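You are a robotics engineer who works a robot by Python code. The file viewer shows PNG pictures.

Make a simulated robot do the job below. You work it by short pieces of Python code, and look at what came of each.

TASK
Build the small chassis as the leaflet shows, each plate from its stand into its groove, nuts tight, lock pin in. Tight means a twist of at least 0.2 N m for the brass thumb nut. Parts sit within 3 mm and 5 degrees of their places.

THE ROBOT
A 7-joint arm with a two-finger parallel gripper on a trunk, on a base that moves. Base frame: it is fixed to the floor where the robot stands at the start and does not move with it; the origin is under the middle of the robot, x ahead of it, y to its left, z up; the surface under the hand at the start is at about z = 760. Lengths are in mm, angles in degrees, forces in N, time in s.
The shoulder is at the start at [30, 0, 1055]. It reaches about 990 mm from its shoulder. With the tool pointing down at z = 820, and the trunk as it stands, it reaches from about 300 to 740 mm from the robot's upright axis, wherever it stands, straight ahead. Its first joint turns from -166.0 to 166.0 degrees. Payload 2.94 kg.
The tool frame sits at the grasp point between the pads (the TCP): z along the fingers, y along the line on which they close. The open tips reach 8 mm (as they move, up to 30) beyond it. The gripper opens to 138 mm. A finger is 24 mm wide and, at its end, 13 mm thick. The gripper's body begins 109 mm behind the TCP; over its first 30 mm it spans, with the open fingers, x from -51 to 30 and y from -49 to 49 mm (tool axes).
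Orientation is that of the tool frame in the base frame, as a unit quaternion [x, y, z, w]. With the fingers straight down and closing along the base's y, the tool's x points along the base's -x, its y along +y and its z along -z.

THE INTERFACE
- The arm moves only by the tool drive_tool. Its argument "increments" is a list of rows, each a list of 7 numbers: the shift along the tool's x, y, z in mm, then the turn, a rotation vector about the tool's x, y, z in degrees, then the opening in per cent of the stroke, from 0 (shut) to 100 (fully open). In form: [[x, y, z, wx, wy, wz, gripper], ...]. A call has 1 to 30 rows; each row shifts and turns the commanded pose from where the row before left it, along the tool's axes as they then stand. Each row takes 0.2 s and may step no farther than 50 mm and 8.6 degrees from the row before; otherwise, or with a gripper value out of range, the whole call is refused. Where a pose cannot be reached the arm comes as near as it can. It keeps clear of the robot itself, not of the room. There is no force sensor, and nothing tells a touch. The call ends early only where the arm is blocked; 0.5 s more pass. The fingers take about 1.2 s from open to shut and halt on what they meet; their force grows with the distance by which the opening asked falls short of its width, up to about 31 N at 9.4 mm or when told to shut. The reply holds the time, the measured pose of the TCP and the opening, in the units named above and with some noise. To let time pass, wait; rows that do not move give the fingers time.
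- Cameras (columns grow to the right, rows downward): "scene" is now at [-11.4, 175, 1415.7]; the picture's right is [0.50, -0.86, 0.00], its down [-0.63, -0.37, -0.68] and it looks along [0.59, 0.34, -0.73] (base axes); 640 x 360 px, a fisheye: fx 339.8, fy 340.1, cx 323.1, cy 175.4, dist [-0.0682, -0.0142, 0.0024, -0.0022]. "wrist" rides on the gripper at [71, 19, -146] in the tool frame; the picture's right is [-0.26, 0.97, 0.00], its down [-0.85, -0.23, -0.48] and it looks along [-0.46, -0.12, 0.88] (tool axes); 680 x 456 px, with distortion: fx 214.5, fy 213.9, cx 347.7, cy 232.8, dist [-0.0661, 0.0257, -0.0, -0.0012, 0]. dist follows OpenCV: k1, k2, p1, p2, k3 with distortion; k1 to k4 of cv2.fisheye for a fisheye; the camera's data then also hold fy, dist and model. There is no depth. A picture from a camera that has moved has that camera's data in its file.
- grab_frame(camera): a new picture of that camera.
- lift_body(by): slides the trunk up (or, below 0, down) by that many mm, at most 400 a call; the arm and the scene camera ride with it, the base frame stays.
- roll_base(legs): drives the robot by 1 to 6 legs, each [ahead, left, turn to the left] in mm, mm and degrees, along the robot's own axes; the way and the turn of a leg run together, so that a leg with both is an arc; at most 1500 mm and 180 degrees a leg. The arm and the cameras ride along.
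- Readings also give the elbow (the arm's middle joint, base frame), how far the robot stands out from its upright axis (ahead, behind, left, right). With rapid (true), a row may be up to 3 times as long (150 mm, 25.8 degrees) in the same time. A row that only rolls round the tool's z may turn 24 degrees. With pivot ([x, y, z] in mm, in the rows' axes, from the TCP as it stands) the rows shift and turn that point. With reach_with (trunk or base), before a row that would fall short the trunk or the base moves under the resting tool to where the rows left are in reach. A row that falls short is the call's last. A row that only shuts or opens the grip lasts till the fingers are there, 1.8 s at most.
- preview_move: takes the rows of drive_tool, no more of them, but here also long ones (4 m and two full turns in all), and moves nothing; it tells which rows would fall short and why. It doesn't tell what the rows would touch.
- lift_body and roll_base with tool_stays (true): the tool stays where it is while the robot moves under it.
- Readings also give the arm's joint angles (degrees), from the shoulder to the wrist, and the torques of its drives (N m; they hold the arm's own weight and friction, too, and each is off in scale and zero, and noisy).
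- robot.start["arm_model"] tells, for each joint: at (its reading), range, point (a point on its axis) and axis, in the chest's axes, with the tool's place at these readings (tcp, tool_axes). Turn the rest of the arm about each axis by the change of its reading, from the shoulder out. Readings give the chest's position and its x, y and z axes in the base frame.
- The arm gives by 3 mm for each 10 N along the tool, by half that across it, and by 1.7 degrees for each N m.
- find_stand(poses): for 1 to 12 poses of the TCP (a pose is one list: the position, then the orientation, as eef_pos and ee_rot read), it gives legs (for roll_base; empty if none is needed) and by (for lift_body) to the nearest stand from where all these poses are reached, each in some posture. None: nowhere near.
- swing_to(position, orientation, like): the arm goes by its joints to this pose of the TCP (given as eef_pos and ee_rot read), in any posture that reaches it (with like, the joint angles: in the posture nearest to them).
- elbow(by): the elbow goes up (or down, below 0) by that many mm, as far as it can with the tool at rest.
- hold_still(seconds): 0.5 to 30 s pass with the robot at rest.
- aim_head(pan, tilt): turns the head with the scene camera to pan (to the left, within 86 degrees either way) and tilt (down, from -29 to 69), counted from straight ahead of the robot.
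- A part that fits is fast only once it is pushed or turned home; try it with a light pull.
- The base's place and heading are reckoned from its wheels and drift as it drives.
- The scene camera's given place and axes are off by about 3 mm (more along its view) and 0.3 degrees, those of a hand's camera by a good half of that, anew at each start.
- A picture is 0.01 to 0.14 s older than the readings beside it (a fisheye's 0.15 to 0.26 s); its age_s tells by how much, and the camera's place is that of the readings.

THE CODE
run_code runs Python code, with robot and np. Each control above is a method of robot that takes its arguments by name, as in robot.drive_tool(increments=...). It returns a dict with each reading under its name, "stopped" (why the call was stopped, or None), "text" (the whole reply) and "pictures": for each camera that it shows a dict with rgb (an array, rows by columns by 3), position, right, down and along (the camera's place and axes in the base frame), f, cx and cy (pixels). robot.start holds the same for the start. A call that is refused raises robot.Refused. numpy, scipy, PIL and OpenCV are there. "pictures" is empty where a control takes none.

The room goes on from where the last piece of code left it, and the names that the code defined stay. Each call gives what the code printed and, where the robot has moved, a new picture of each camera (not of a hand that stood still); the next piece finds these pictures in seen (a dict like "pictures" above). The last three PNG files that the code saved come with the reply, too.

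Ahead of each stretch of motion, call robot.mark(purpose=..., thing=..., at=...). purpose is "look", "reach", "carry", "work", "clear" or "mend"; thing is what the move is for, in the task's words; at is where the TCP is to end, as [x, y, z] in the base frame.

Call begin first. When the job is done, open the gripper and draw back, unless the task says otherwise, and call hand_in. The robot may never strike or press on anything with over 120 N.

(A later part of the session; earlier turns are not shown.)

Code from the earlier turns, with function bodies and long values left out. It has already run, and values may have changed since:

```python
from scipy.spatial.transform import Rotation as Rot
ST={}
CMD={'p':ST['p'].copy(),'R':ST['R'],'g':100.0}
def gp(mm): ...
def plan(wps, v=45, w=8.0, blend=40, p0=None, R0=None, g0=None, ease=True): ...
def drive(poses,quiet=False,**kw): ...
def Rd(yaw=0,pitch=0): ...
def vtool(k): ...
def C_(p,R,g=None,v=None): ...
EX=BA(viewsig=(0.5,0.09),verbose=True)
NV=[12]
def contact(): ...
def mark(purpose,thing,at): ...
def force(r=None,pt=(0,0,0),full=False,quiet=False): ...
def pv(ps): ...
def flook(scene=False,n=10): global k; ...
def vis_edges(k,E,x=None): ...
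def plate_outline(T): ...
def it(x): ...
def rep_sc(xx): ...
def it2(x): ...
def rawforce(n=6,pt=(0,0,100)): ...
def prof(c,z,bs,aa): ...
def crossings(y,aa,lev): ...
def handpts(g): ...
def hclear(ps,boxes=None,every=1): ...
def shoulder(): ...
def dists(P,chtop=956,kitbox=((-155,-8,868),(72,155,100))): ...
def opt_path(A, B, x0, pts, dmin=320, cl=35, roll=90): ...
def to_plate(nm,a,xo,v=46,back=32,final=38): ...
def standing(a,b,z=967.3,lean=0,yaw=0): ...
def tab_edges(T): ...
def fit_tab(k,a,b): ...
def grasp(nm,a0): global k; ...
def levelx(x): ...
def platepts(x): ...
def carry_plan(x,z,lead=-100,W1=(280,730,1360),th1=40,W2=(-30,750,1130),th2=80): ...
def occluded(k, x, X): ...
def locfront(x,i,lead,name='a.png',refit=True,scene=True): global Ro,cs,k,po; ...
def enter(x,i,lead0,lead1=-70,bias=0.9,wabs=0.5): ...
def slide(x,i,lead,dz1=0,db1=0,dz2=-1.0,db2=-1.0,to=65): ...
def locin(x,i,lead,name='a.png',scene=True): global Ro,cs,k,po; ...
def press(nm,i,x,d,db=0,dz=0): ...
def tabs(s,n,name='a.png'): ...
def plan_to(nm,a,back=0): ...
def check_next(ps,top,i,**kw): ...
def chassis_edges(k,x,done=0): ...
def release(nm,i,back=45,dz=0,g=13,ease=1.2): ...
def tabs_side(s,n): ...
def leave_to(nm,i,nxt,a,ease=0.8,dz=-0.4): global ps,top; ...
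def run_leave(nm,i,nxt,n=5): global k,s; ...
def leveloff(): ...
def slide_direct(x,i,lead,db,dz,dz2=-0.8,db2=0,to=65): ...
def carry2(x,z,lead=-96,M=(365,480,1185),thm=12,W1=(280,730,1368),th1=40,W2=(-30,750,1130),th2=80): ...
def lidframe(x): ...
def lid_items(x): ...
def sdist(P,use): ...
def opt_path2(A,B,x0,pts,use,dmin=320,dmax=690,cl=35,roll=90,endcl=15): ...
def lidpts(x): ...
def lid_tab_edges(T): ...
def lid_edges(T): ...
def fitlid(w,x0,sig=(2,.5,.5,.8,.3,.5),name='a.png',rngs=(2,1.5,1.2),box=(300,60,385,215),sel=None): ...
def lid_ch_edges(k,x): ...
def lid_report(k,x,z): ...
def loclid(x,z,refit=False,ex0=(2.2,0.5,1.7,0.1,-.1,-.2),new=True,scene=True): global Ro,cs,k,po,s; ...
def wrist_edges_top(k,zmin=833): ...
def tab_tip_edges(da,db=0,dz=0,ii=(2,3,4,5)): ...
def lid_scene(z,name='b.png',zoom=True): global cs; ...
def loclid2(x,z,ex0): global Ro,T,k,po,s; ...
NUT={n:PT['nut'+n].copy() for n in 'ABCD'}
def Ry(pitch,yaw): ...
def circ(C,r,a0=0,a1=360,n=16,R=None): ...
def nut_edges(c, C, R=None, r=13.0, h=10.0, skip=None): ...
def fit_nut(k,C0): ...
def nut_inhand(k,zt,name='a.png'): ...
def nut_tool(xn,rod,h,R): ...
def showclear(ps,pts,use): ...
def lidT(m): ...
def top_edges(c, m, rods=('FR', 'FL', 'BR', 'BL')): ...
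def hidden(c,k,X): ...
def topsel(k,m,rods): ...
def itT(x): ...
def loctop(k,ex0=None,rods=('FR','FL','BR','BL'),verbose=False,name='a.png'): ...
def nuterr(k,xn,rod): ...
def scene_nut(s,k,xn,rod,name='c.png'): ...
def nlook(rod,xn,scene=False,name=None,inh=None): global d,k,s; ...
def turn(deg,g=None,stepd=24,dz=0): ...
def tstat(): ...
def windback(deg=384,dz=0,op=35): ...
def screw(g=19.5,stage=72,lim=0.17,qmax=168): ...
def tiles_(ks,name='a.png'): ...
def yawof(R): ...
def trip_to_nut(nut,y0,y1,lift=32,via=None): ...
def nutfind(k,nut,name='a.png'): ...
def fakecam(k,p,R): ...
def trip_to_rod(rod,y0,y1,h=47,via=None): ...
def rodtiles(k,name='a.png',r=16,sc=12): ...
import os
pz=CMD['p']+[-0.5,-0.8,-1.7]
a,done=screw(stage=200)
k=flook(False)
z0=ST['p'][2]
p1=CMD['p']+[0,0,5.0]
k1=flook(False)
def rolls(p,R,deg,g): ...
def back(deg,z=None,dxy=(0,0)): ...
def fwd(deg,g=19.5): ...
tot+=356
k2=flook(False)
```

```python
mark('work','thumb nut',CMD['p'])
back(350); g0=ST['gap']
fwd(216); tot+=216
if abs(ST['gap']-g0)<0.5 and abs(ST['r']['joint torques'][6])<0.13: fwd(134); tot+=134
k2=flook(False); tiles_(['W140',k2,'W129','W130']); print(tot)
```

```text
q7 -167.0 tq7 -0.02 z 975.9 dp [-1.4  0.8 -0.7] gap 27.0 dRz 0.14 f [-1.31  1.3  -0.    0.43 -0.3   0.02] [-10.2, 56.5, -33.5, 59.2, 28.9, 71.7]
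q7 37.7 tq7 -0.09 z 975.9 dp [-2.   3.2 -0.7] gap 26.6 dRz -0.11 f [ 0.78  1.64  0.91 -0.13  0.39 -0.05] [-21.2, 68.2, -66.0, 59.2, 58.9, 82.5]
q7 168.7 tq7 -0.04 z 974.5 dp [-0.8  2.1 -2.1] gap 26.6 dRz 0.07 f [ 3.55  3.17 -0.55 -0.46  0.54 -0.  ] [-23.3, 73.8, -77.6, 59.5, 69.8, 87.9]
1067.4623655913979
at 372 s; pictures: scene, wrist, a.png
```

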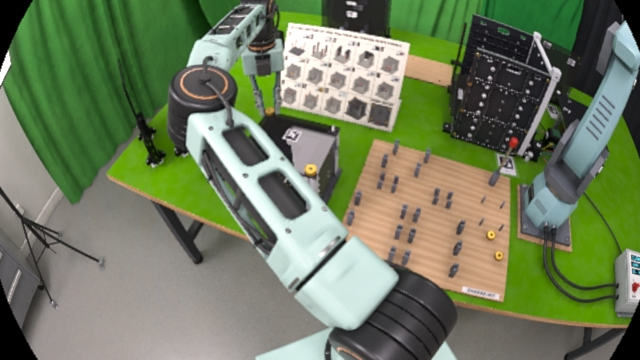

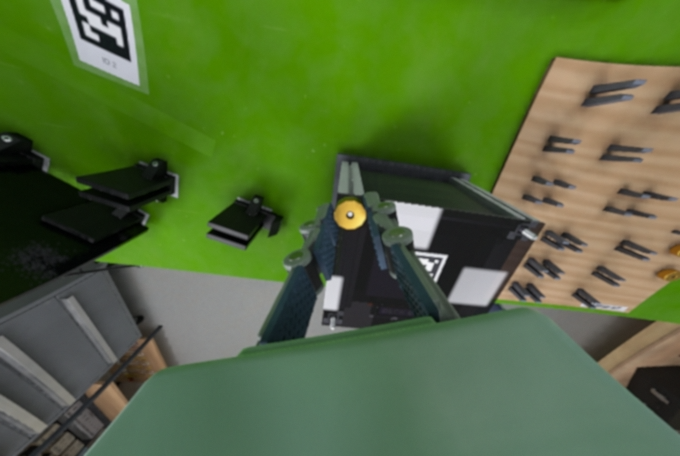

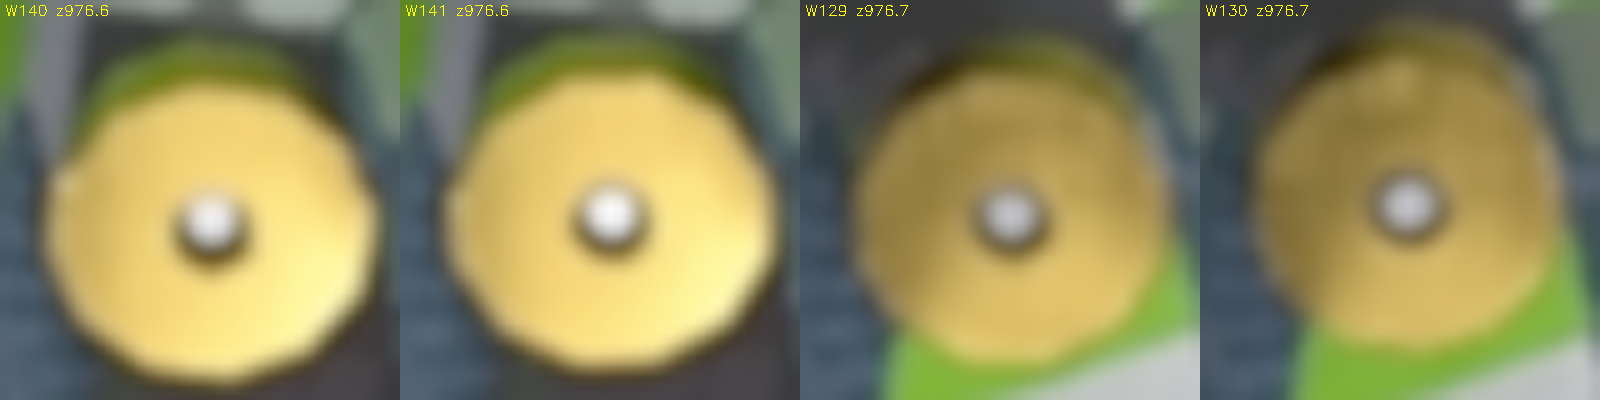

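```python
def runhome(first=120,stage=45,qmax=160):
    global tot
    g0=None; a=first
    while True:
        room=(qmax-ST['r']['joint angles'][6])/0.96
        if room<10: return False
        a=min(a,room); tq=fwd(a); tot+=a
        if abs(tq+0.02)>0.12 or (g0 is not None and abs(ST['gap']-g0)>0.55): return True
        g0=ST['gap']; a=stage
mark('work','thumb nut',CMD['p'])
back(350); done=runhome(); print(tot,done)
k2=flook(False); tiles_(['W141',k2,'W130'])
```

```text
q7 -167.2 tq7 -0.03 z 974.6 dp [-0.7  2.2 -2. ] gap 26.4 dRz 0.25 f [-0.61  0.71 -0.17  0.14 -0.28  0.01] [-10.4, 56.9, -34.1, 59.0, 29.4, 71.9]
q7 -54.4 tq7 -0.03 z 974.3 dp [-1.   2.4 -2.3] gap 25.2 dRz -0.26 f [-2.47  2.43  0.44  0.31 -0.5   0.01] [-17.9, 63.0, -53.9, 59.3, 47.5, 77.4]
q7 -11.8 tq7 0.01 z 974.1 dp [-0.7  2.1 -2.5] gap 25.2 dRz -0.03 f [-4.75 -2.54  0.18  0.86 -1.52  0.05] [-19.7, 65.5, -60.2, 59.3, 53.4, 79.8]
q7 31.7 tq7 -0.04 z 974.0 dp [-0.7  1.8 -2.6] gap 25.2 dRz -0.10 f [ 3.9   1.98  1.12 -0.41  0.53 -0.  ] [-21.2, 67.7, -65.3, 59.7, 58.2, 81.8]
q7 75.2 tq7 0.00 z 975.1 dp [-0.7  1.1 -1.5] gap 25.2 dRz -0.04 f [ 4.62  1.81  1.89 -0.23  0.76  0.04] [-22.3, 69.9, -70.3, 59.9, 62.8, 84.0]
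q7 119.4 tq7 -0.04 z 975.0 dp [-1.   1.1 -1.6] gap 25.2 dRz -0.18 f [-6.5  -1.94  0.93  1.32 -2.03 -0.  ] [-23.1, 72.2, -74.7, 59.9, 67.0, 86.2]
q7 161.0 tq7 0.01 z 974.9 dp [-1.2  1.2 -1.7] gap 25.2 dRz -0.24 f [-5.12 -1.23  1.27  1.13 -1.66  0.05] [-23.5, 73.9, -77.9, 59.9, 70.1, 87.8]
1409.7540322580646 False
at 383 s; pictures: scene, wrist, a.png
```

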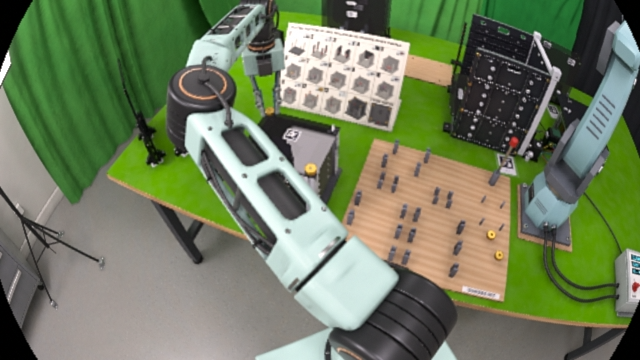

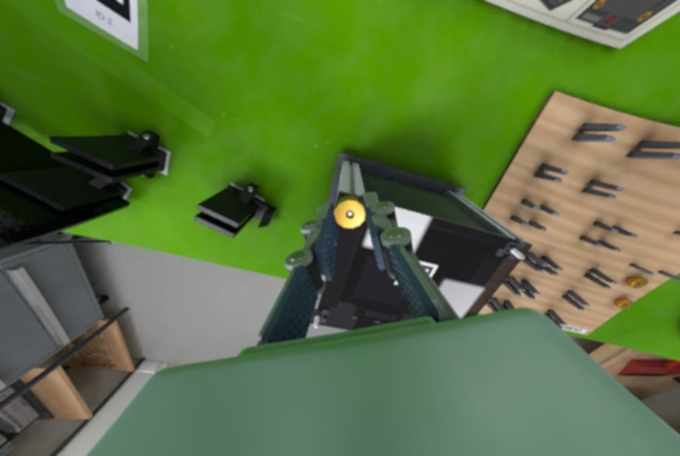

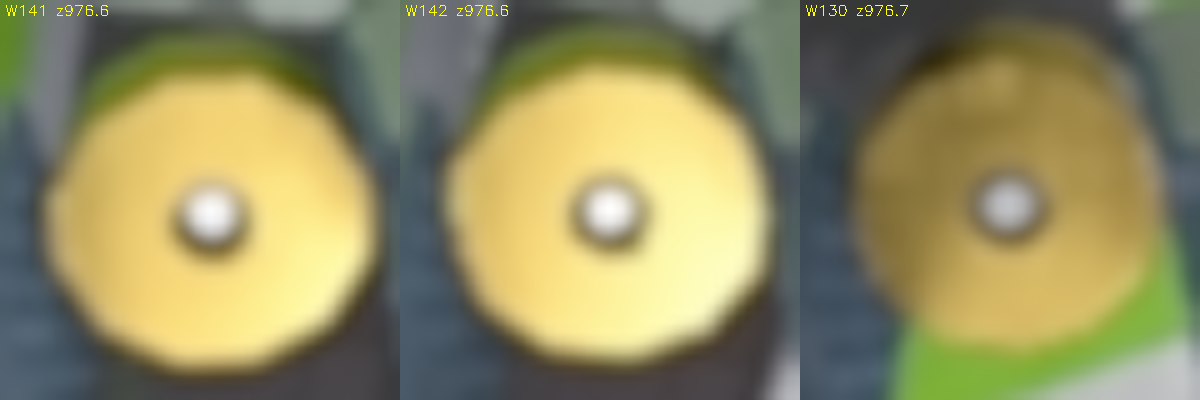

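```python
mark('work','thumb nut',CMD['p'])
back(144); done=runhome(first=45,stage=24,qmax=150); print(tot,done)
```

```text
q7 20.1 tq7 -0.02 z 975.4 dp [-0.6  1.4 -1.2] gap 26.3 dRz 0.13 f [-5.63 -2.08  0.6   1.21 -1.67  0.01] [-20.8, 67.3, -64.3, 59.4, 57.3, 81.6]
q7 63.8 tq7 0.05 z 975.3 dp [-0.6  1.2 -1.3] gap 24.6 dRz -0.05 f [ 2.77  1.91  1.32 -0.13  0.34  0.09] [-21.9, 69.6, -69.4, 59.6, 62.1, 83.9]
q7 87.2 tq7 0.25 z 975.2 dp [-0.8  1.  -1.4] gap 25.2 dRz 0.32 f [-1.04  0.23  1.3   0.86 -0.86  0.29] [-22.4, 70.2, -70.8, 59.8, 63.1, 84.2]
1478.7540322580646 True
at 387 s; pictures: scene, wrist
```

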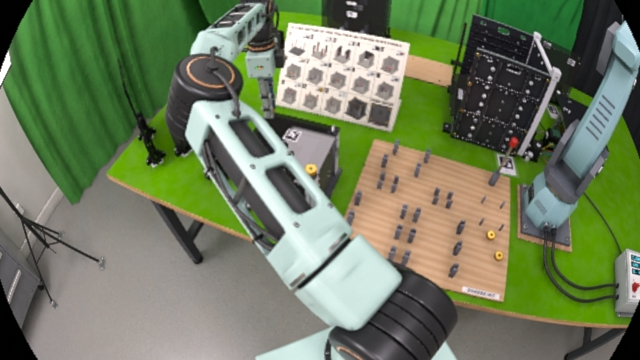

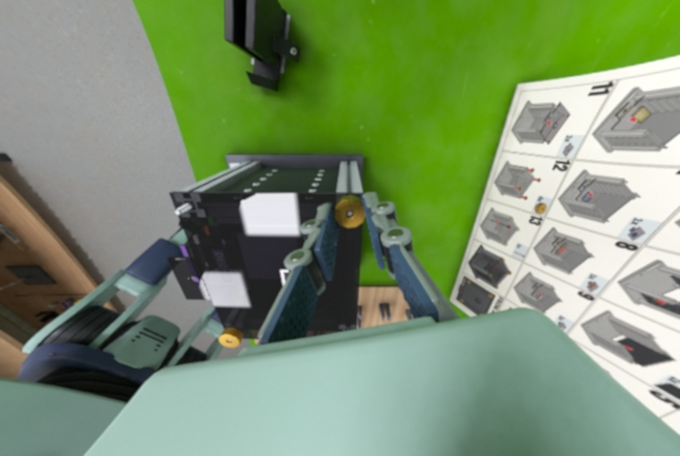

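```python
mark('work','thumb nut',CMD['p'])
drive([(CMD['p'].copy(),CMD['R'],0.0)]+turn(6,0,3),quiet=True); contact(); tstat()
```

```text
q7 92.8 tq7 0.35 z 975.2 dp [-0.8  0.9 -1.4] gap 25.2 dRz 0.49 f [-1.72 -0.85 -1.01  0.82 -1.14  0.39] [-22.4, 70.3, -71.0, 59.8, 63.4, 84.4]
at 388 s; pictures: scene, wrist
```

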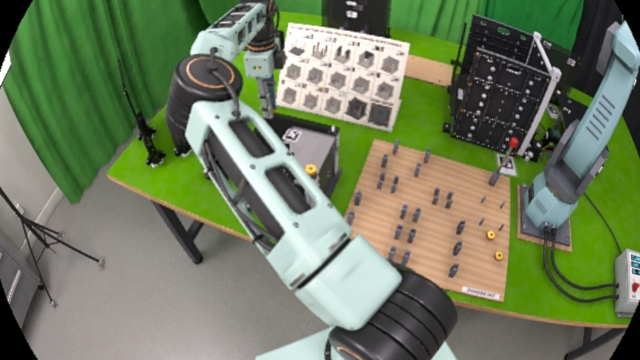

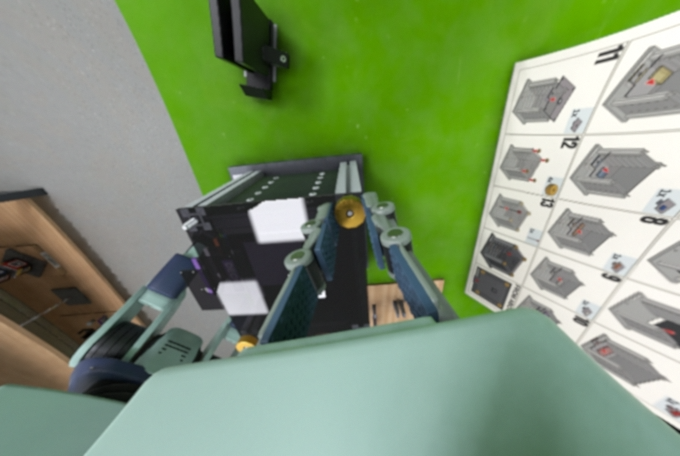

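```python
Y0=yawof(CMD['R']); print(Y0)
NUT['C']=np.array([402.6,109.0,783.85]); NUT['B']=np.array([458.2,144.0,784.2])
def trip_to_nut(nut,y0,y1,lift=40):
    p0=CMD['p'].copy(); n=NUT[nut]; f=lambda s: Rd(y0+(y1-y0)*s)
    yv=520; t=(yv-p0[1])/(n[1]-p0[1]); mid=np.array([p0[0]+t*(n[0]-p0[0]),yv,p0[2]+lift])
    pe=np.array([n[0],n[1],890]); d1=np.linalg.norm(mid[:2]-p0[:2]); d2=np.linalg.norm(pe-mid); s1=.06+.86*d1/(d1+d2)
    return plan([(p0+[0,0,lift],f(.06),gp(35),28),C_(mid,f(s1),gp(35)),C_(pe,f(.92),gp(34)),C_([n[0],n[1],843],f(1),gp(34),25)],v=45,w=8.4,blend=[15,60,30])
ps=trip_to_nut('C',Y0,45); r_=pv(ps); print(len(ps),r_); showclear(ps,handpts(gp(35)),[0,2,3,4,5])
```

```text
-76.1540322580645
21 OK
[471, 803, 990] [5, 605, 206, 708, 227] | [471, 799, 1014] [29, 602, 212, 702, 239] | [467, 759, 1017] [32, 563, 214, 660, 215] | [463, 716, 1017] [32, 522, 216, 616, 193] | [458, 673, 1017] [32, 482, 219, 572, 180] | [454, 630, 1017] [32, 443, 222, 530, 176] | [450, 587, 1017] [32, 406, 227, 488, 176] | [446, 544, 1015] [47, 370, 231, 448, 174] | [441, 502, 1009] [80, 335, 235, 409, 168] | [437, 461, 998] [118, 300, 238, 371, 157] | [433, 420, 986] [154, 267, 244, 335, 145] | [429, 378, 973] [191, 237, 255, 300, 132] | [425, 337, 960] [231, 210, 272, 266, 119] | [421, 296, 948] [271, 187, 294, 236, 107] | [417, 255, 935] [309, 171, 321, 207, 94] | [413, 214, 922] [342, 163, 350, 182, 81] | [409, 173, 910] [376, 160, 382, 160, 69] | [405, 132, 897] [411, 163, 416, 144, 56] | [403, 110, 879] [429, 166, 436, 139, 38] | [403, 109, 855] [428, 164, 441, 141, 14] | [403, 109, 843] [427, 163, 443, 142, 2]
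at 388 s; pictures: scene, wrist
```

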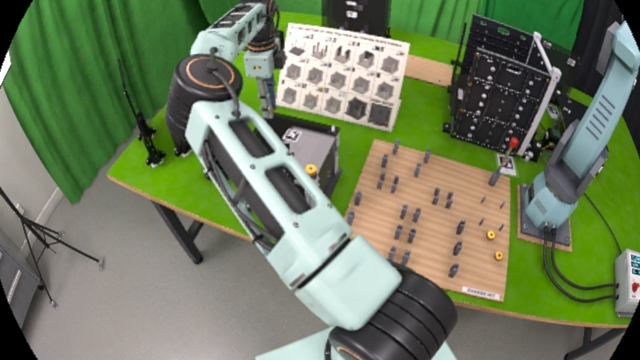

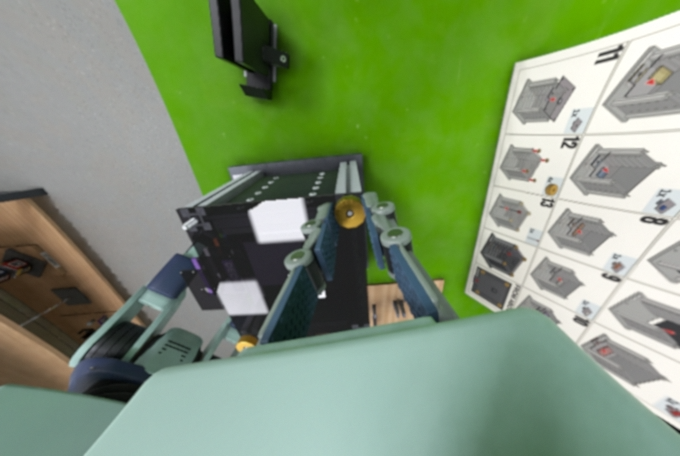

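```python
mark('reach','thumb nut',[NUT['C'][0],NUT['C'][1],802])
drive([(CMD['p'].copy(),CMD['R'],gp(35))]+ps)
k=flook(True); s='S%d'%(NV[0]-1); e=nutfind(k,'C')
```

```text
t 393.0 p [401.25 109.06 842.7 ] dp [-1.35  0.06 -0.3 ] dR [-0.15  0.06  0.13] gap 34.8 q [48.6, 50.8, -42.8, 109.9, 52.6, 41.4, -118.5] tq [0.31, -16.92, -5.36, -3.95, -0.1, 0.1, -0.08] chest [-9.2, 331.3, 1155.3]
nut [401.95 109.15 783.2 ] tool [400.48 108.14 842.93] nut - tool axis [1.34 0.93] cmd [402.6 109.  843. ]
at 393 s; pictures: scene, wrist, a.png
```

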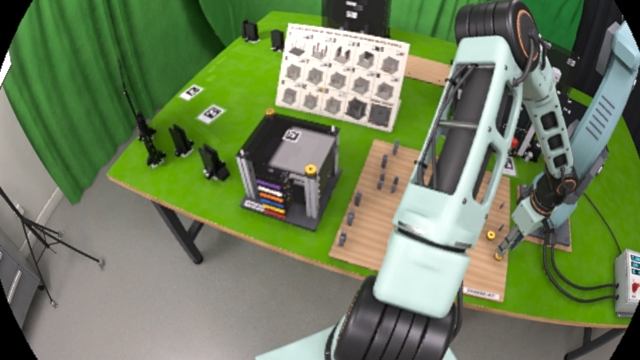

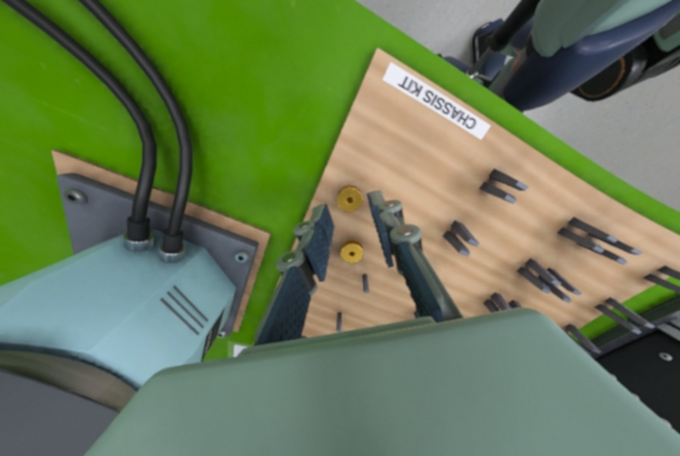

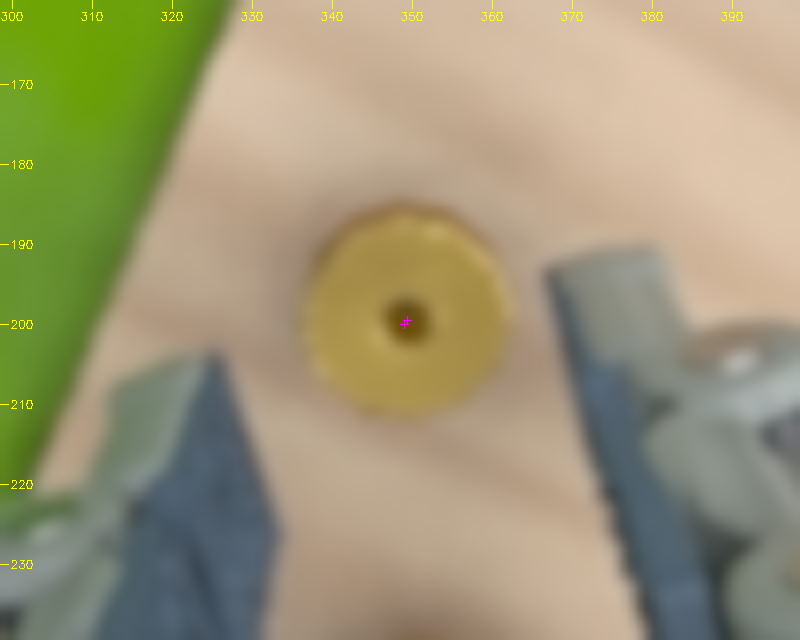

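```python
pg=np.r_[CMD['p'][:2]+0.7*e,801.8]; mark('reach','thumb nut',pg)
ps=plan([(pg,None,gp(34))],v=16); drive(ps+[(pg,CMD['R'],0.0)]); force()
k=flook(False); p,R=vtool(k); zt=p[2]-784.2+0.7; print('zt',zt); xn=nut_inhand(k,round(zt,1),'b.png'); print(xn)
rod='FL'; YR=54.45+161
ps,pe=trip_to_rod(rod,45,YR); print(len(ps),pv(ps)); showclear(ps,np.vstack([handpts(gp(26)),[[0,0,32]]]),[0,2,3,4,5])
```

```text
t 394.8 p [403.77 110.01 801.7 ] dp [ 0.23  0.36 -0.1 ] dR [0.   0.   0.13] gap 26.7 q [51.7, 55.0, -38.2, 108.5, 56.0, 37.6, -120.7] tq [0.14, -17.57, -5.5, -3.67, -0.03, 0.02, -0.04] chest [-9.1, 331.3, 1155.3]
force on tool (chassis axes) [-0.4  0.2  0.6] moment [-0.07 -0.04 -0.  ] dtq [ 0.05  0.51  0.06 -0.25  0.04  0.06  0.  ]
zt 19.228241858813885
hole in hand [-0.69 -0.09 19.9 ] [349.62 214.22]
[-0.69 -0.09 19.2 ]
22 OK
[404, 110, 819] [426, 161, 445, 144, -22] | [404, 110, 853] [427, 161, 438, 150, 8] | [402, 123, 879] [416, 163, 423, 167, 34] | [398, 155, 895] [388, 173, 397, 180, 50] | [394, 191, 909] [359, 193, 373, 188, 64] | [389, 226, 923] [333, 201, 355, 205, 78] | [385, 261, 937] [304, 213, 343, 228, 92] | [381, 297, 951] [270, 232, 338, 243, 106] | [377, 332, 965] [239, 239, 337, 266, 120] | [372, 367, 979] [213, 256, 324, 296, 134] | [368, 403, 993] [177, 281, 319, 326, 148] | [364, 438, 1007] [142, 313, 312, 351, 162] | [359, 473, 1020] [109, 337, 303, 380, 175] | [355, 510, 1030] [81, 364, 301, 415, 185] | [351, 546, 1036] [60, 396, 305, 455, 191] | [346, 584, 1038] [53, 432, 309, 499, 193] | [341, 622, 1038] [49, 471, 313, 547, 193] | [337, 660, 1037] [48, 515, 313, 596, 200] | [332, 698, 1036] [47, 561, 313, 648, 208] | [328, 736, 1036] [47, 600, 315, 693, 222] | [323, 774, 1035] [46, 636, 319, 721, 242] | [321, 793, 1035] [46, 653, 322, 736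, 253]
at 395 s; pictures: scene, wrist, b.png
```

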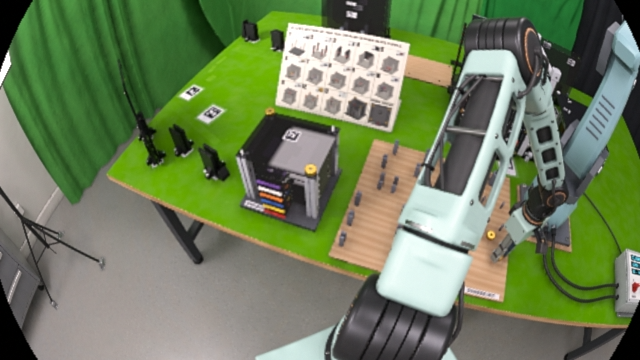

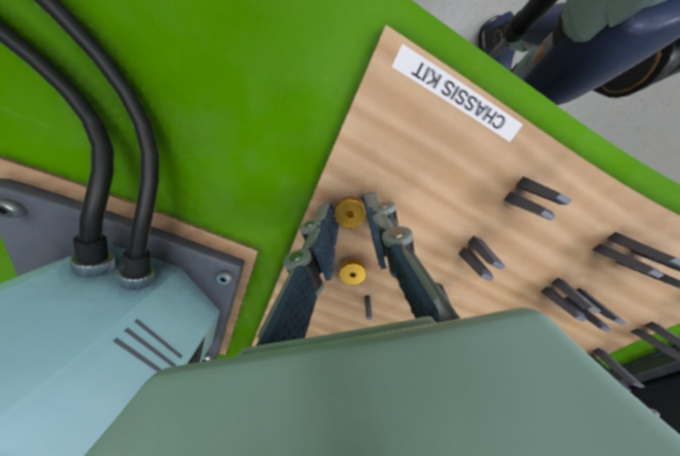

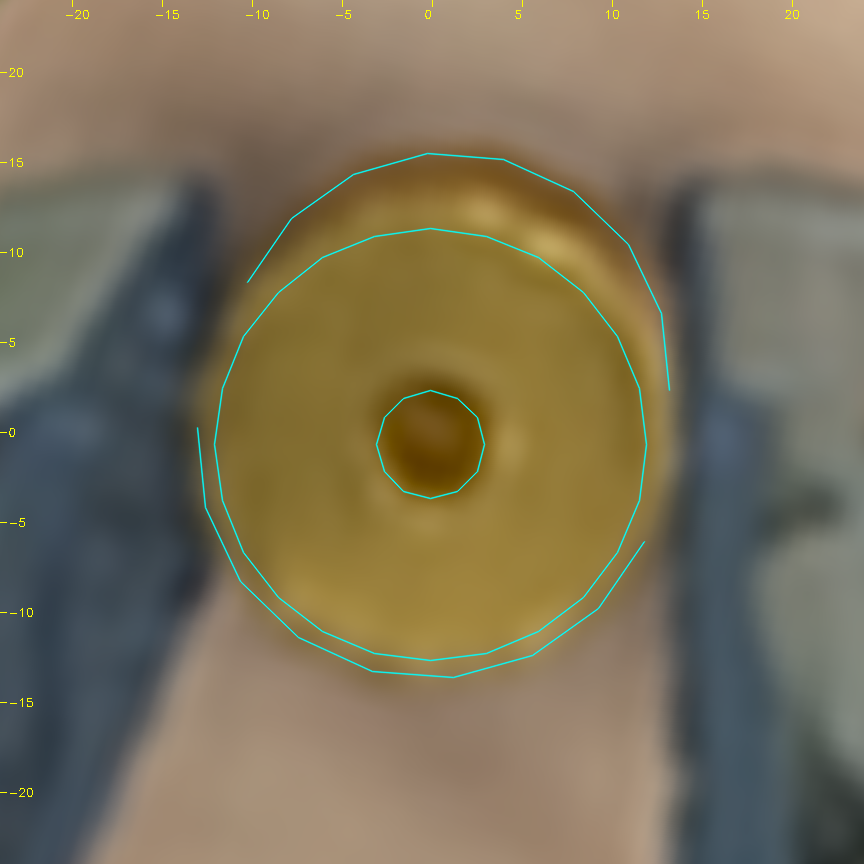

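```python
mark('carry','thumb nut',nut_tool(xn,rod,-10.9,Rd(YR)))
drive(ps)
k=flook(False); loctop(k,np.zeros(6),rods=('FL','BR'),name='a.png'); d=nuterr(k,xn,rod); x2=nut_inhand(k,xn[2],'t.png'); rodtiles(k,'b.png'); os.remove('t.png')
```

```text
t 399.7 p [ 321.13  794.5  1033.5 ] dp [ 0.51  1.94 -1.6 ] dR [-0.33 -0.1  -0.12] gap 26.7 q [-14.7, 32.3, -13.9, 87.1, 8.2, 61.8, -166.3] tq [-0.09, -18.26, -1.71, -7.39, -0.15, 0.11, 0.02] chest [-9.1, 331.1, 1155.4]
EX [-0.45  1.66 -0.94 -0.13 -0.02 -0.18] 20
hub - rod tip [ 0.35  2.15 44.89] tilt [0.06 0.46]
hole in hand [-0.9  -0.19 19.9 ] [349.57 214.47]
at 400 s; pictures: scene, wrist, a.png, b.png
```

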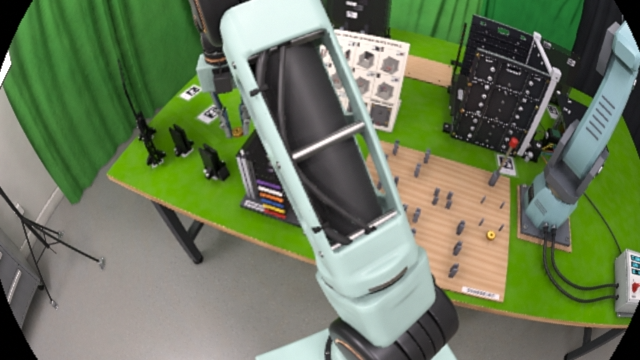

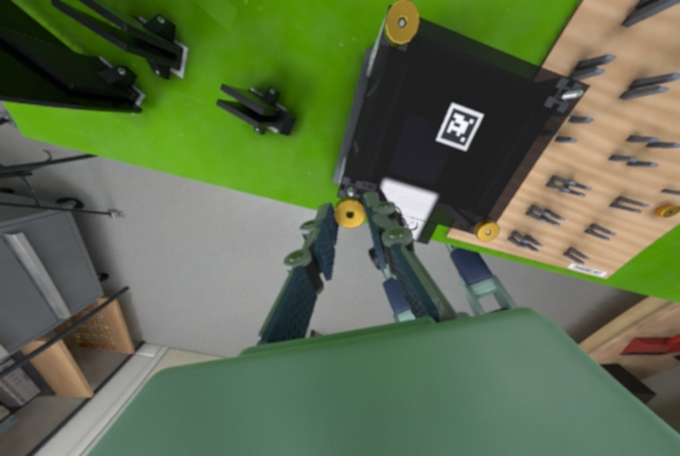

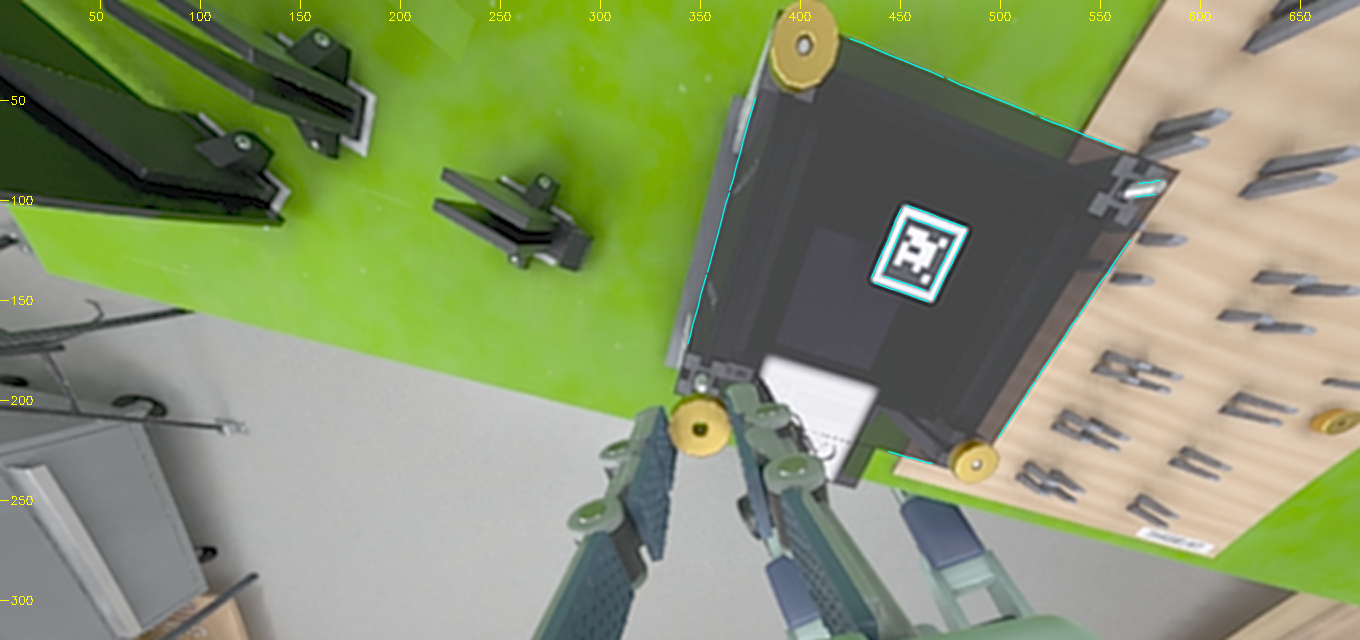

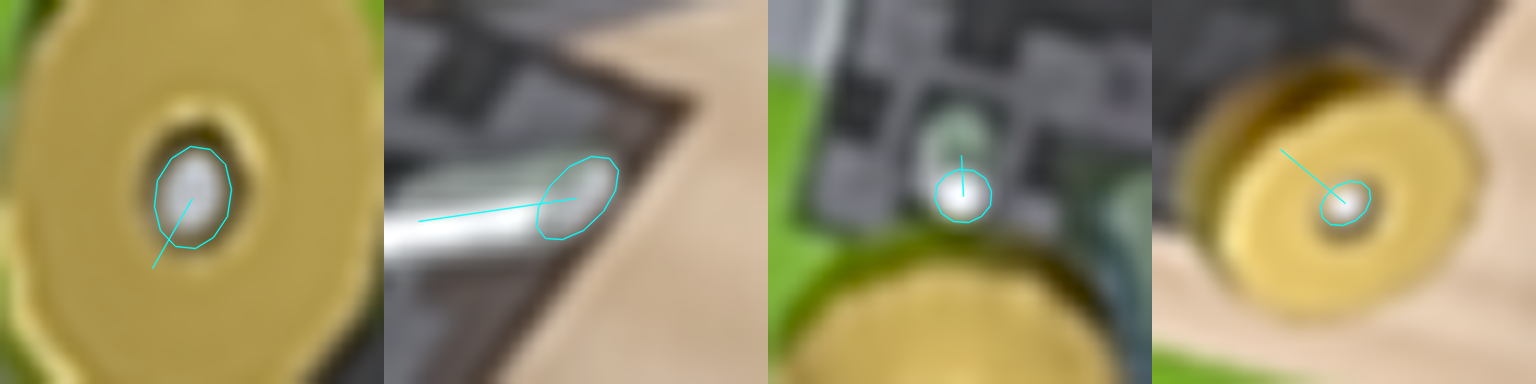

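```python
pg=CMD['p']-np.r_[0.7*d[:2],d[2]-3.5]; mark('carry','thumb nut',pg-[0,0,14])
drive(plan([(pg,None,0)],v=16)); ex0=EX[k].copy()
k=flook(False); loctop(k,ex0,rods=('BR',),name=None); d=nuterr(k,xn,rod); force()
```

```text
t 400.9 p [319.6  793.03 993.3 ] dp [-0.77  1.97 -0.41] dR [-0.22 -0.07 -0.37] gap 26.7 q [-11.8, 34.3, -9.8, 90.4, 6.4, 56.0, -165.0] tq [-0.11, -18.87, -1.55, -7.16, -0.14, -0.08, -0.01] chest [-9.1, 331.4, 1154.8]
EX [ 0.79  1.99 -2.41 -0.22 -0.12 -0.12] 19
hub - rod tip [-1.27 -0.85  3.42] tilt [0.01 0.58]
force on tool (chassis axes) [-0.  -0.1 -0.5] moment [0.07 0.05 0.02] dtq [-0.2  -0.09 -0.02 -0.24 -0.08 -0.01  0.03]
at 401 s; pictures: scene, wrist
```

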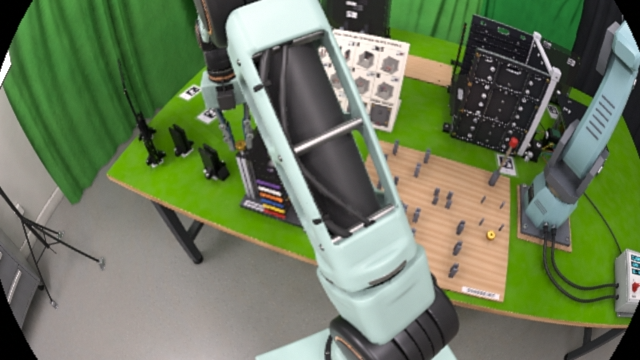

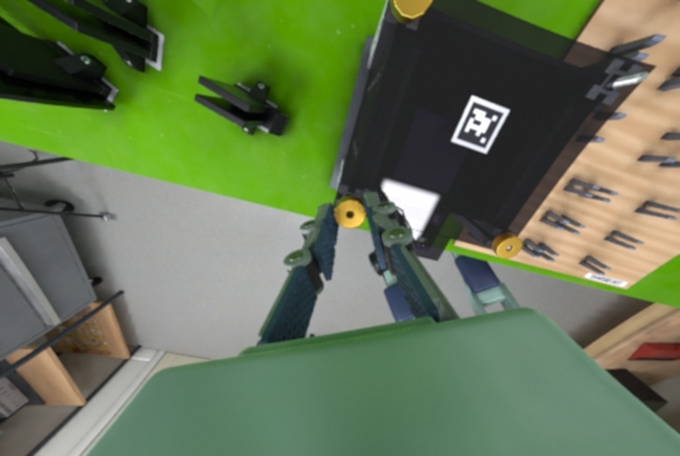

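```python
p_h=CMD['p'].copy()-np.r_[0.75*d[:2],0]; h0=d[2]; R1=CMD['R']*Rot.from_euler('z',-4,degrees=True)
drive([(p_h-[0,0,1.5],R1,0)]+plan([(p_h-[0,0,h0+4.5],None,0)],v=4,ease=False,p0=p_h-[0,0,1.5],R0=R1),quiet=True); tstat(); f=force()
if f[2]<3.0:
    drive(plan([(p_h-[0,0,h0+12.8],None,0)],v=4.2,ease=False),quiet=True); contact(); tstat(); f=force()
ex0=EX[k].copy(); k=flook(False); loctop(k,ex0,rods=('BR',),name=None); d=nuterr(k,xn,rod); tiles_(['W124','W136',k])
```

```text
q7 -166.0 tq7 -0.02 z 984.2 dp [-1.1  1.1 -1.6] gap 26.7 dRz -0.34 f [-2.49 -1.55 -0.24  1.15 -0.49  0.02] [-7.0, 34.7, -3.2, 90.7, 2.2, 54.8]
force on tool (chassis axes) [-0.8  1.4 -0.9] moment [0.2  0.04 0.  ] dtq [ 0.27  0.58 -0.99 -0.18 -0.49  0.36  0.02]
q7 -164.6 tq7 0.00 z 978.7 dp [-1.6  0.9  1.2] gap 26.7 dRz -0.34 f [-3.03 -1.46  1.87  1.18 -0.41  0.04] [-5.6, 35.2, -1.0, 90.9, 0.4, 54.0]
force on tool (chassis axes) [-1.5  1.6  1.2] moment [0.22 0.06 0.01] dtq [ 0.87  1.61 -1.04  0.31 -0.67  0.28  0.04]
EX [-0.35  2.01 -0.1  -0.17 -0.05 -0.08] 19
hub - rod tip [ -0.66   0.1  -10.32] tilt [-0.02  0.49]
at 403 s; pictures: scene, wrist, a.png
```

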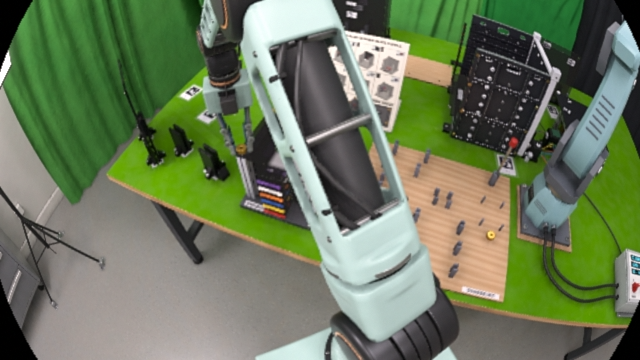

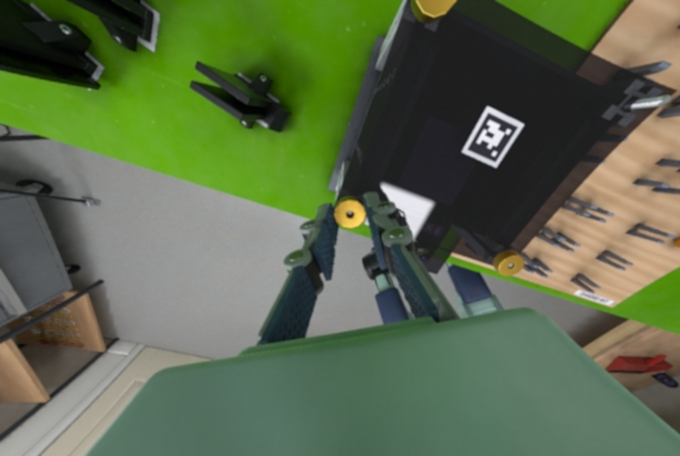

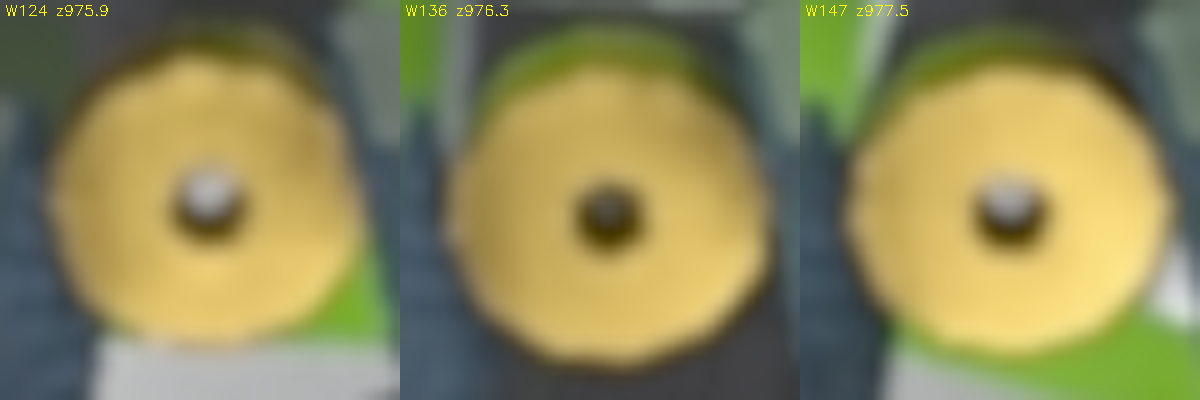

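```python
pz=CMD['p']+[-0.4,0.3,-1.5]; mark('work','thumb nut',pz)
drive([(pz,CMD['R'],gp(19.5))]+rolls(pz,CMD['R'],372,gp(19.5)),quiet=True); contact(); tstat(); tot=372
z0=ST['p'][2]; p1=CMD['p']+[0,0,5.0]; drive([(p1,CMD['R'],gp(19.5))],quiet=True); contact(); tstat(); print('rose',ST['p'][2]-z0)
k2=flook(False); tiles_(['W139',k,k2])
```

```text
q7 167.1 tq7 0.03 z 977.2 dp [-0.6  0.5  1.2] gap 24.9 dRz 0.01 f [-3.99 -0.56  3.83  0.37 -0.41  0.07] [-48.4, 62.3, -75.2, 91.1, 61.7, 76.8]
q7 167.3 tq7 0.04 z 977.2 dp [-0.6  0.6 -3.8] gap 24.9 dRz 0.01 f [-2.55 -1.67 -8.8   0.59 -0.27  0.08] [-48.5, 62.2, -75.3, 91.0, 61.4, 76.9]
rose 0.0
at 407 s; pictures: scene, wrist, a.png
```

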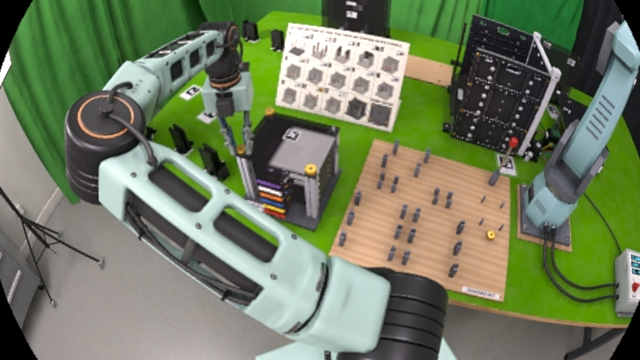

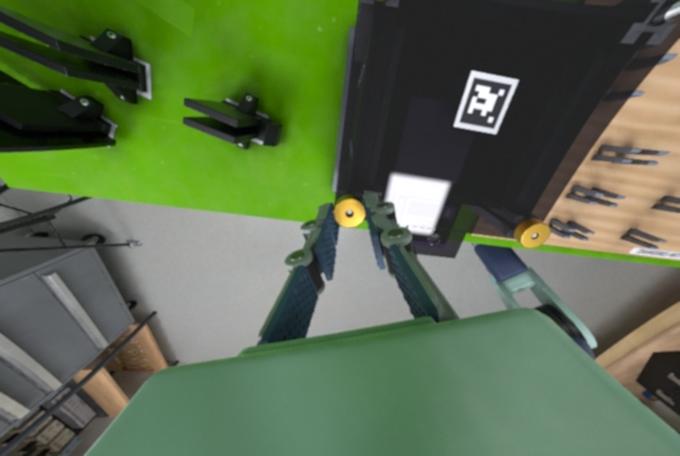

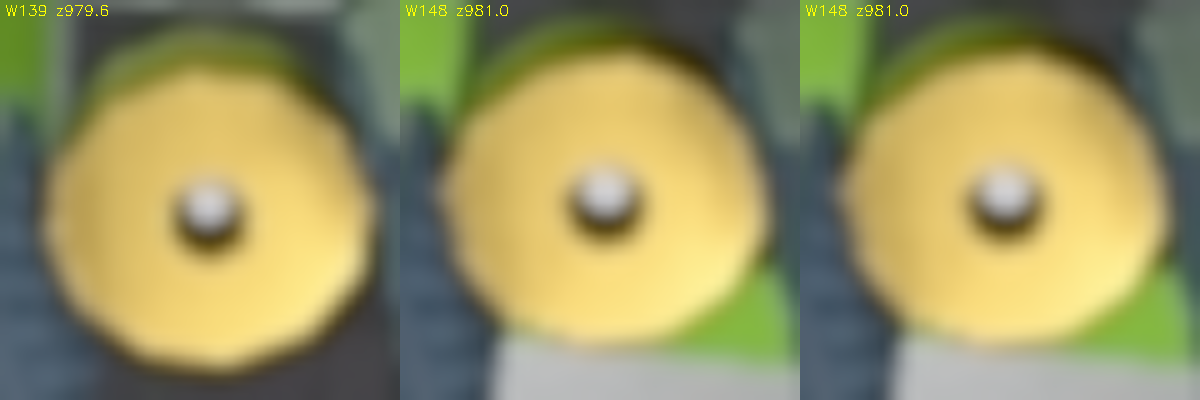

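```python
mark('work','thumb nut',np.r_[CMD['p'][:2],977.0])
back(372,z=977.0); fwd(374); tot+=374
if abs(ST['r']['joint torques'][6])<0.13:
    back(374); fwd(374); tot+=374
k2=flook(False); tiles_(['W141',k2,'W142']); print(tot)
```

```text
q7 -165.5 tq7 -0.03 z 975.5 dp [-1.1  2.3 -1.5] gap 26.4 dRz 0.12 f [-1.38  0.01  0.05  0.11 -0.46  0.01] [-5.7, 35.4, -1.3, 91.1, 0.9, 53.4]
q7 169.0 tq7 -0.08 z 975.0 dp [-0.3  1.9 -2. ] gap 24.8 dRz -0.02 f [ 0.74  1.69 -1.8  -0.05  0.12 -0.04] [-48.5, 62.8, -75.7, 91.1, 62.3, 76.9]
q7 -164.2 tq7 -0.02 z 975.4 dp [-0.8  1.1 -1.6] gap 26.9 dRz -0.24 f [-2.05 -1.96  0.64  0.47 -0.56  0.02] [-5.3, 35.4, -0.4, 91.0, -0.1, 53.6]
q7 168.8 tq7 -0.04 z 975.7 dp [ 0.8  1.9 -1.3] gap 25.1 dRz 0.01 f [-0.18 -2.11  0.93  0.78 -0.1  -0.  ] [-48.5, 63.2, -75.9, 90.8, 62.5, 77.3]
1120
at 424 s; pictures: scene, wrist, a.png
```

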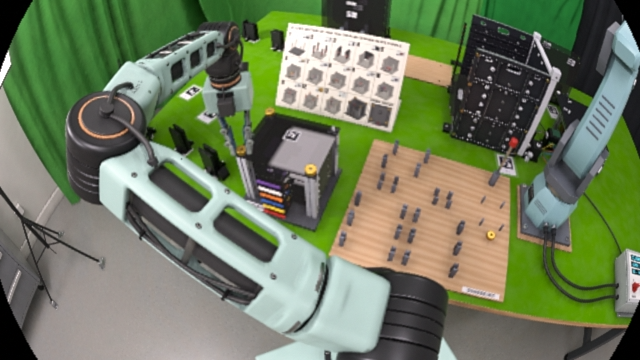

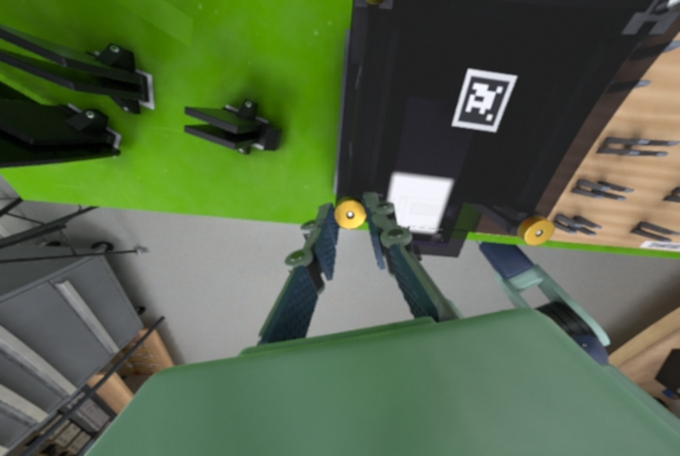

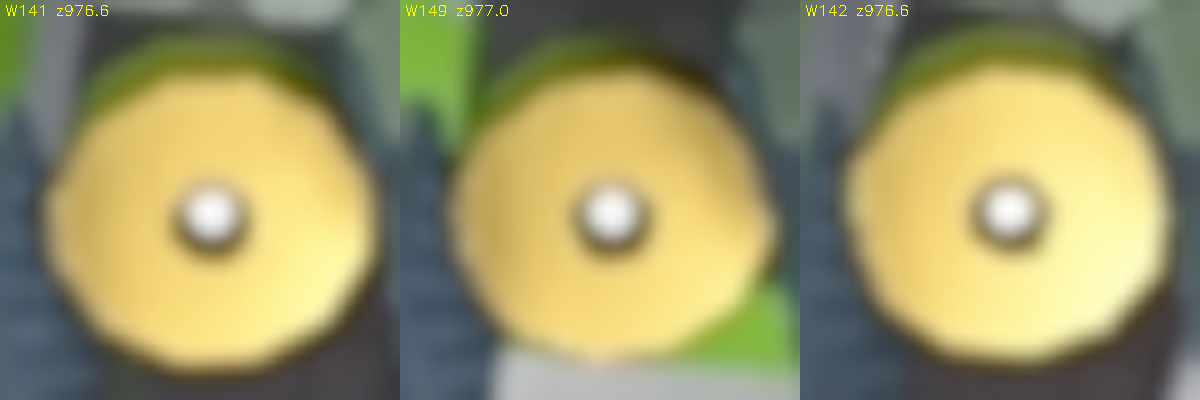

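```python
mark('work','thumb nut',CMD['p'])
back(380); done=runhome(first=288,stage=24,qmax=169); print(tot,done)
```

```text
q7 -169.0 tq7 0.00 z 975.8 dp [ 0.5  1.7 -1.2] gap 26.6 dRz -0.22 f [ 0.49 -1.08  0.08  0.19 -0.16  0.04] [-2.9, 35.4, 2.6, 91.2, -2.0, 53.4]
q7 85.0 tq7 0.01 z 975.4 dp [ 0.5  1.9 -1.6] gap 26.6 dRz -0.17 f [ 1.9   0.14 -2.6  -0.18 -0.1   0.05] [-42.9, 51.2, -59.8, 90.9, 47.0, 66.5]
q7 107.1 tq7 0.02 z 975.3 dp [ 0.6  1.8 -1.7] gap 26.6 dRz -0.34 f [-0.11 -2.03  0.62  0.41 -0.25  0.06] [-44.2, 53.4, -63.2, 90.9, 50.5, 68.5]
q7 128.5 tq7 0.01 z 975.3 dp [ 0.6  1.9 -1.7] gap 26.6 dRz -0.01 f [-2.56 -3.27  0.41  0.92 -0.81  0.05] [-46.0, 56.9, -67.8, 90.7, 54.9, 71.5]
q7 151.2 tq7 0.02 z 975.3 dp [ 0.5  1.7 -1.7] gap 26.6 dRz -0.22 f [-2.74  0.24 -1.19  0.86 -0.68  0.06] [-47.2, 58.9, -70.9, 91.1, 57.7, 73.1]
q7 167.7 tq7 0.00 z 975.4 dp [ 0.6  1.6 -1.6] gap 26.6 dRz 0.30 f [-1.11  1.7  -0.86  0.17 -0.02  0.04] [-48.0, 61.2, -73.7, 91.3, 60.6, 75.3]
1498.5416666666667 False
at 434 s; pictures: scene, wrist
```

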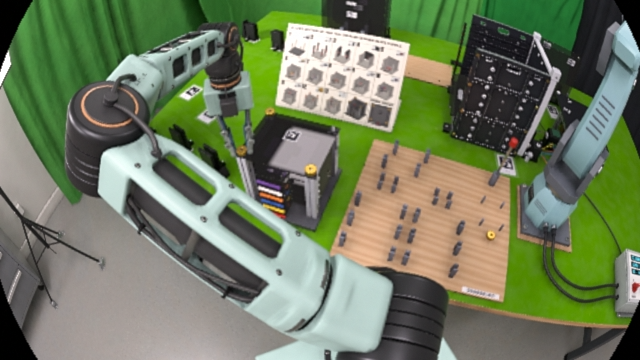

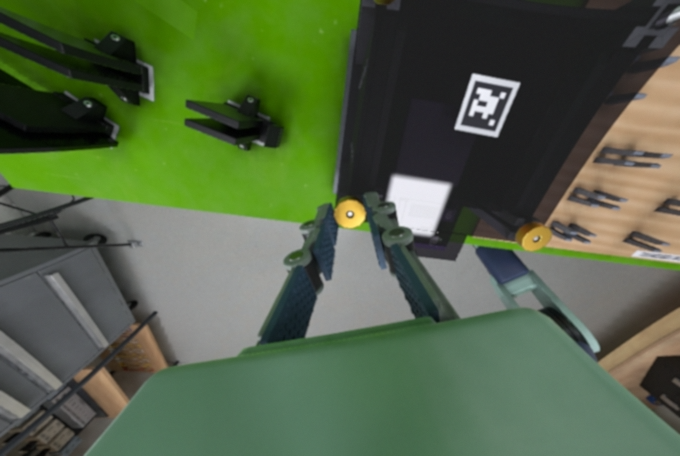

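```python
mark('work','thumb nut',CMD['p'])
back(162); done=runhome(first=24,stage=24,qmax=160); print(tot,done)
```

```text
q7 21.1 tq7 0.01 z 976.9 dp [-0.9  0.6 -0.1] gap 25.9 dRz 0.05 f [-0.64 -0.07  0.96  0.06 -0.27  0.05] [-35.9, 44.1, -46.0, 91.1, 34.9, 60.2]
q7 42.4 tq7 0.25 z 976.9 dp [-1.1  0.8 -0.1] gap 26.0 dRz 0.28 f [-3.11 -2.66  0.7   0.8  -1.01  0.29] [-38.1, 46.0, -50.2, 91.0, 38.7, 62.0]
1522.5416666666667 True
at 437 s; pictures: scene, wrist
```

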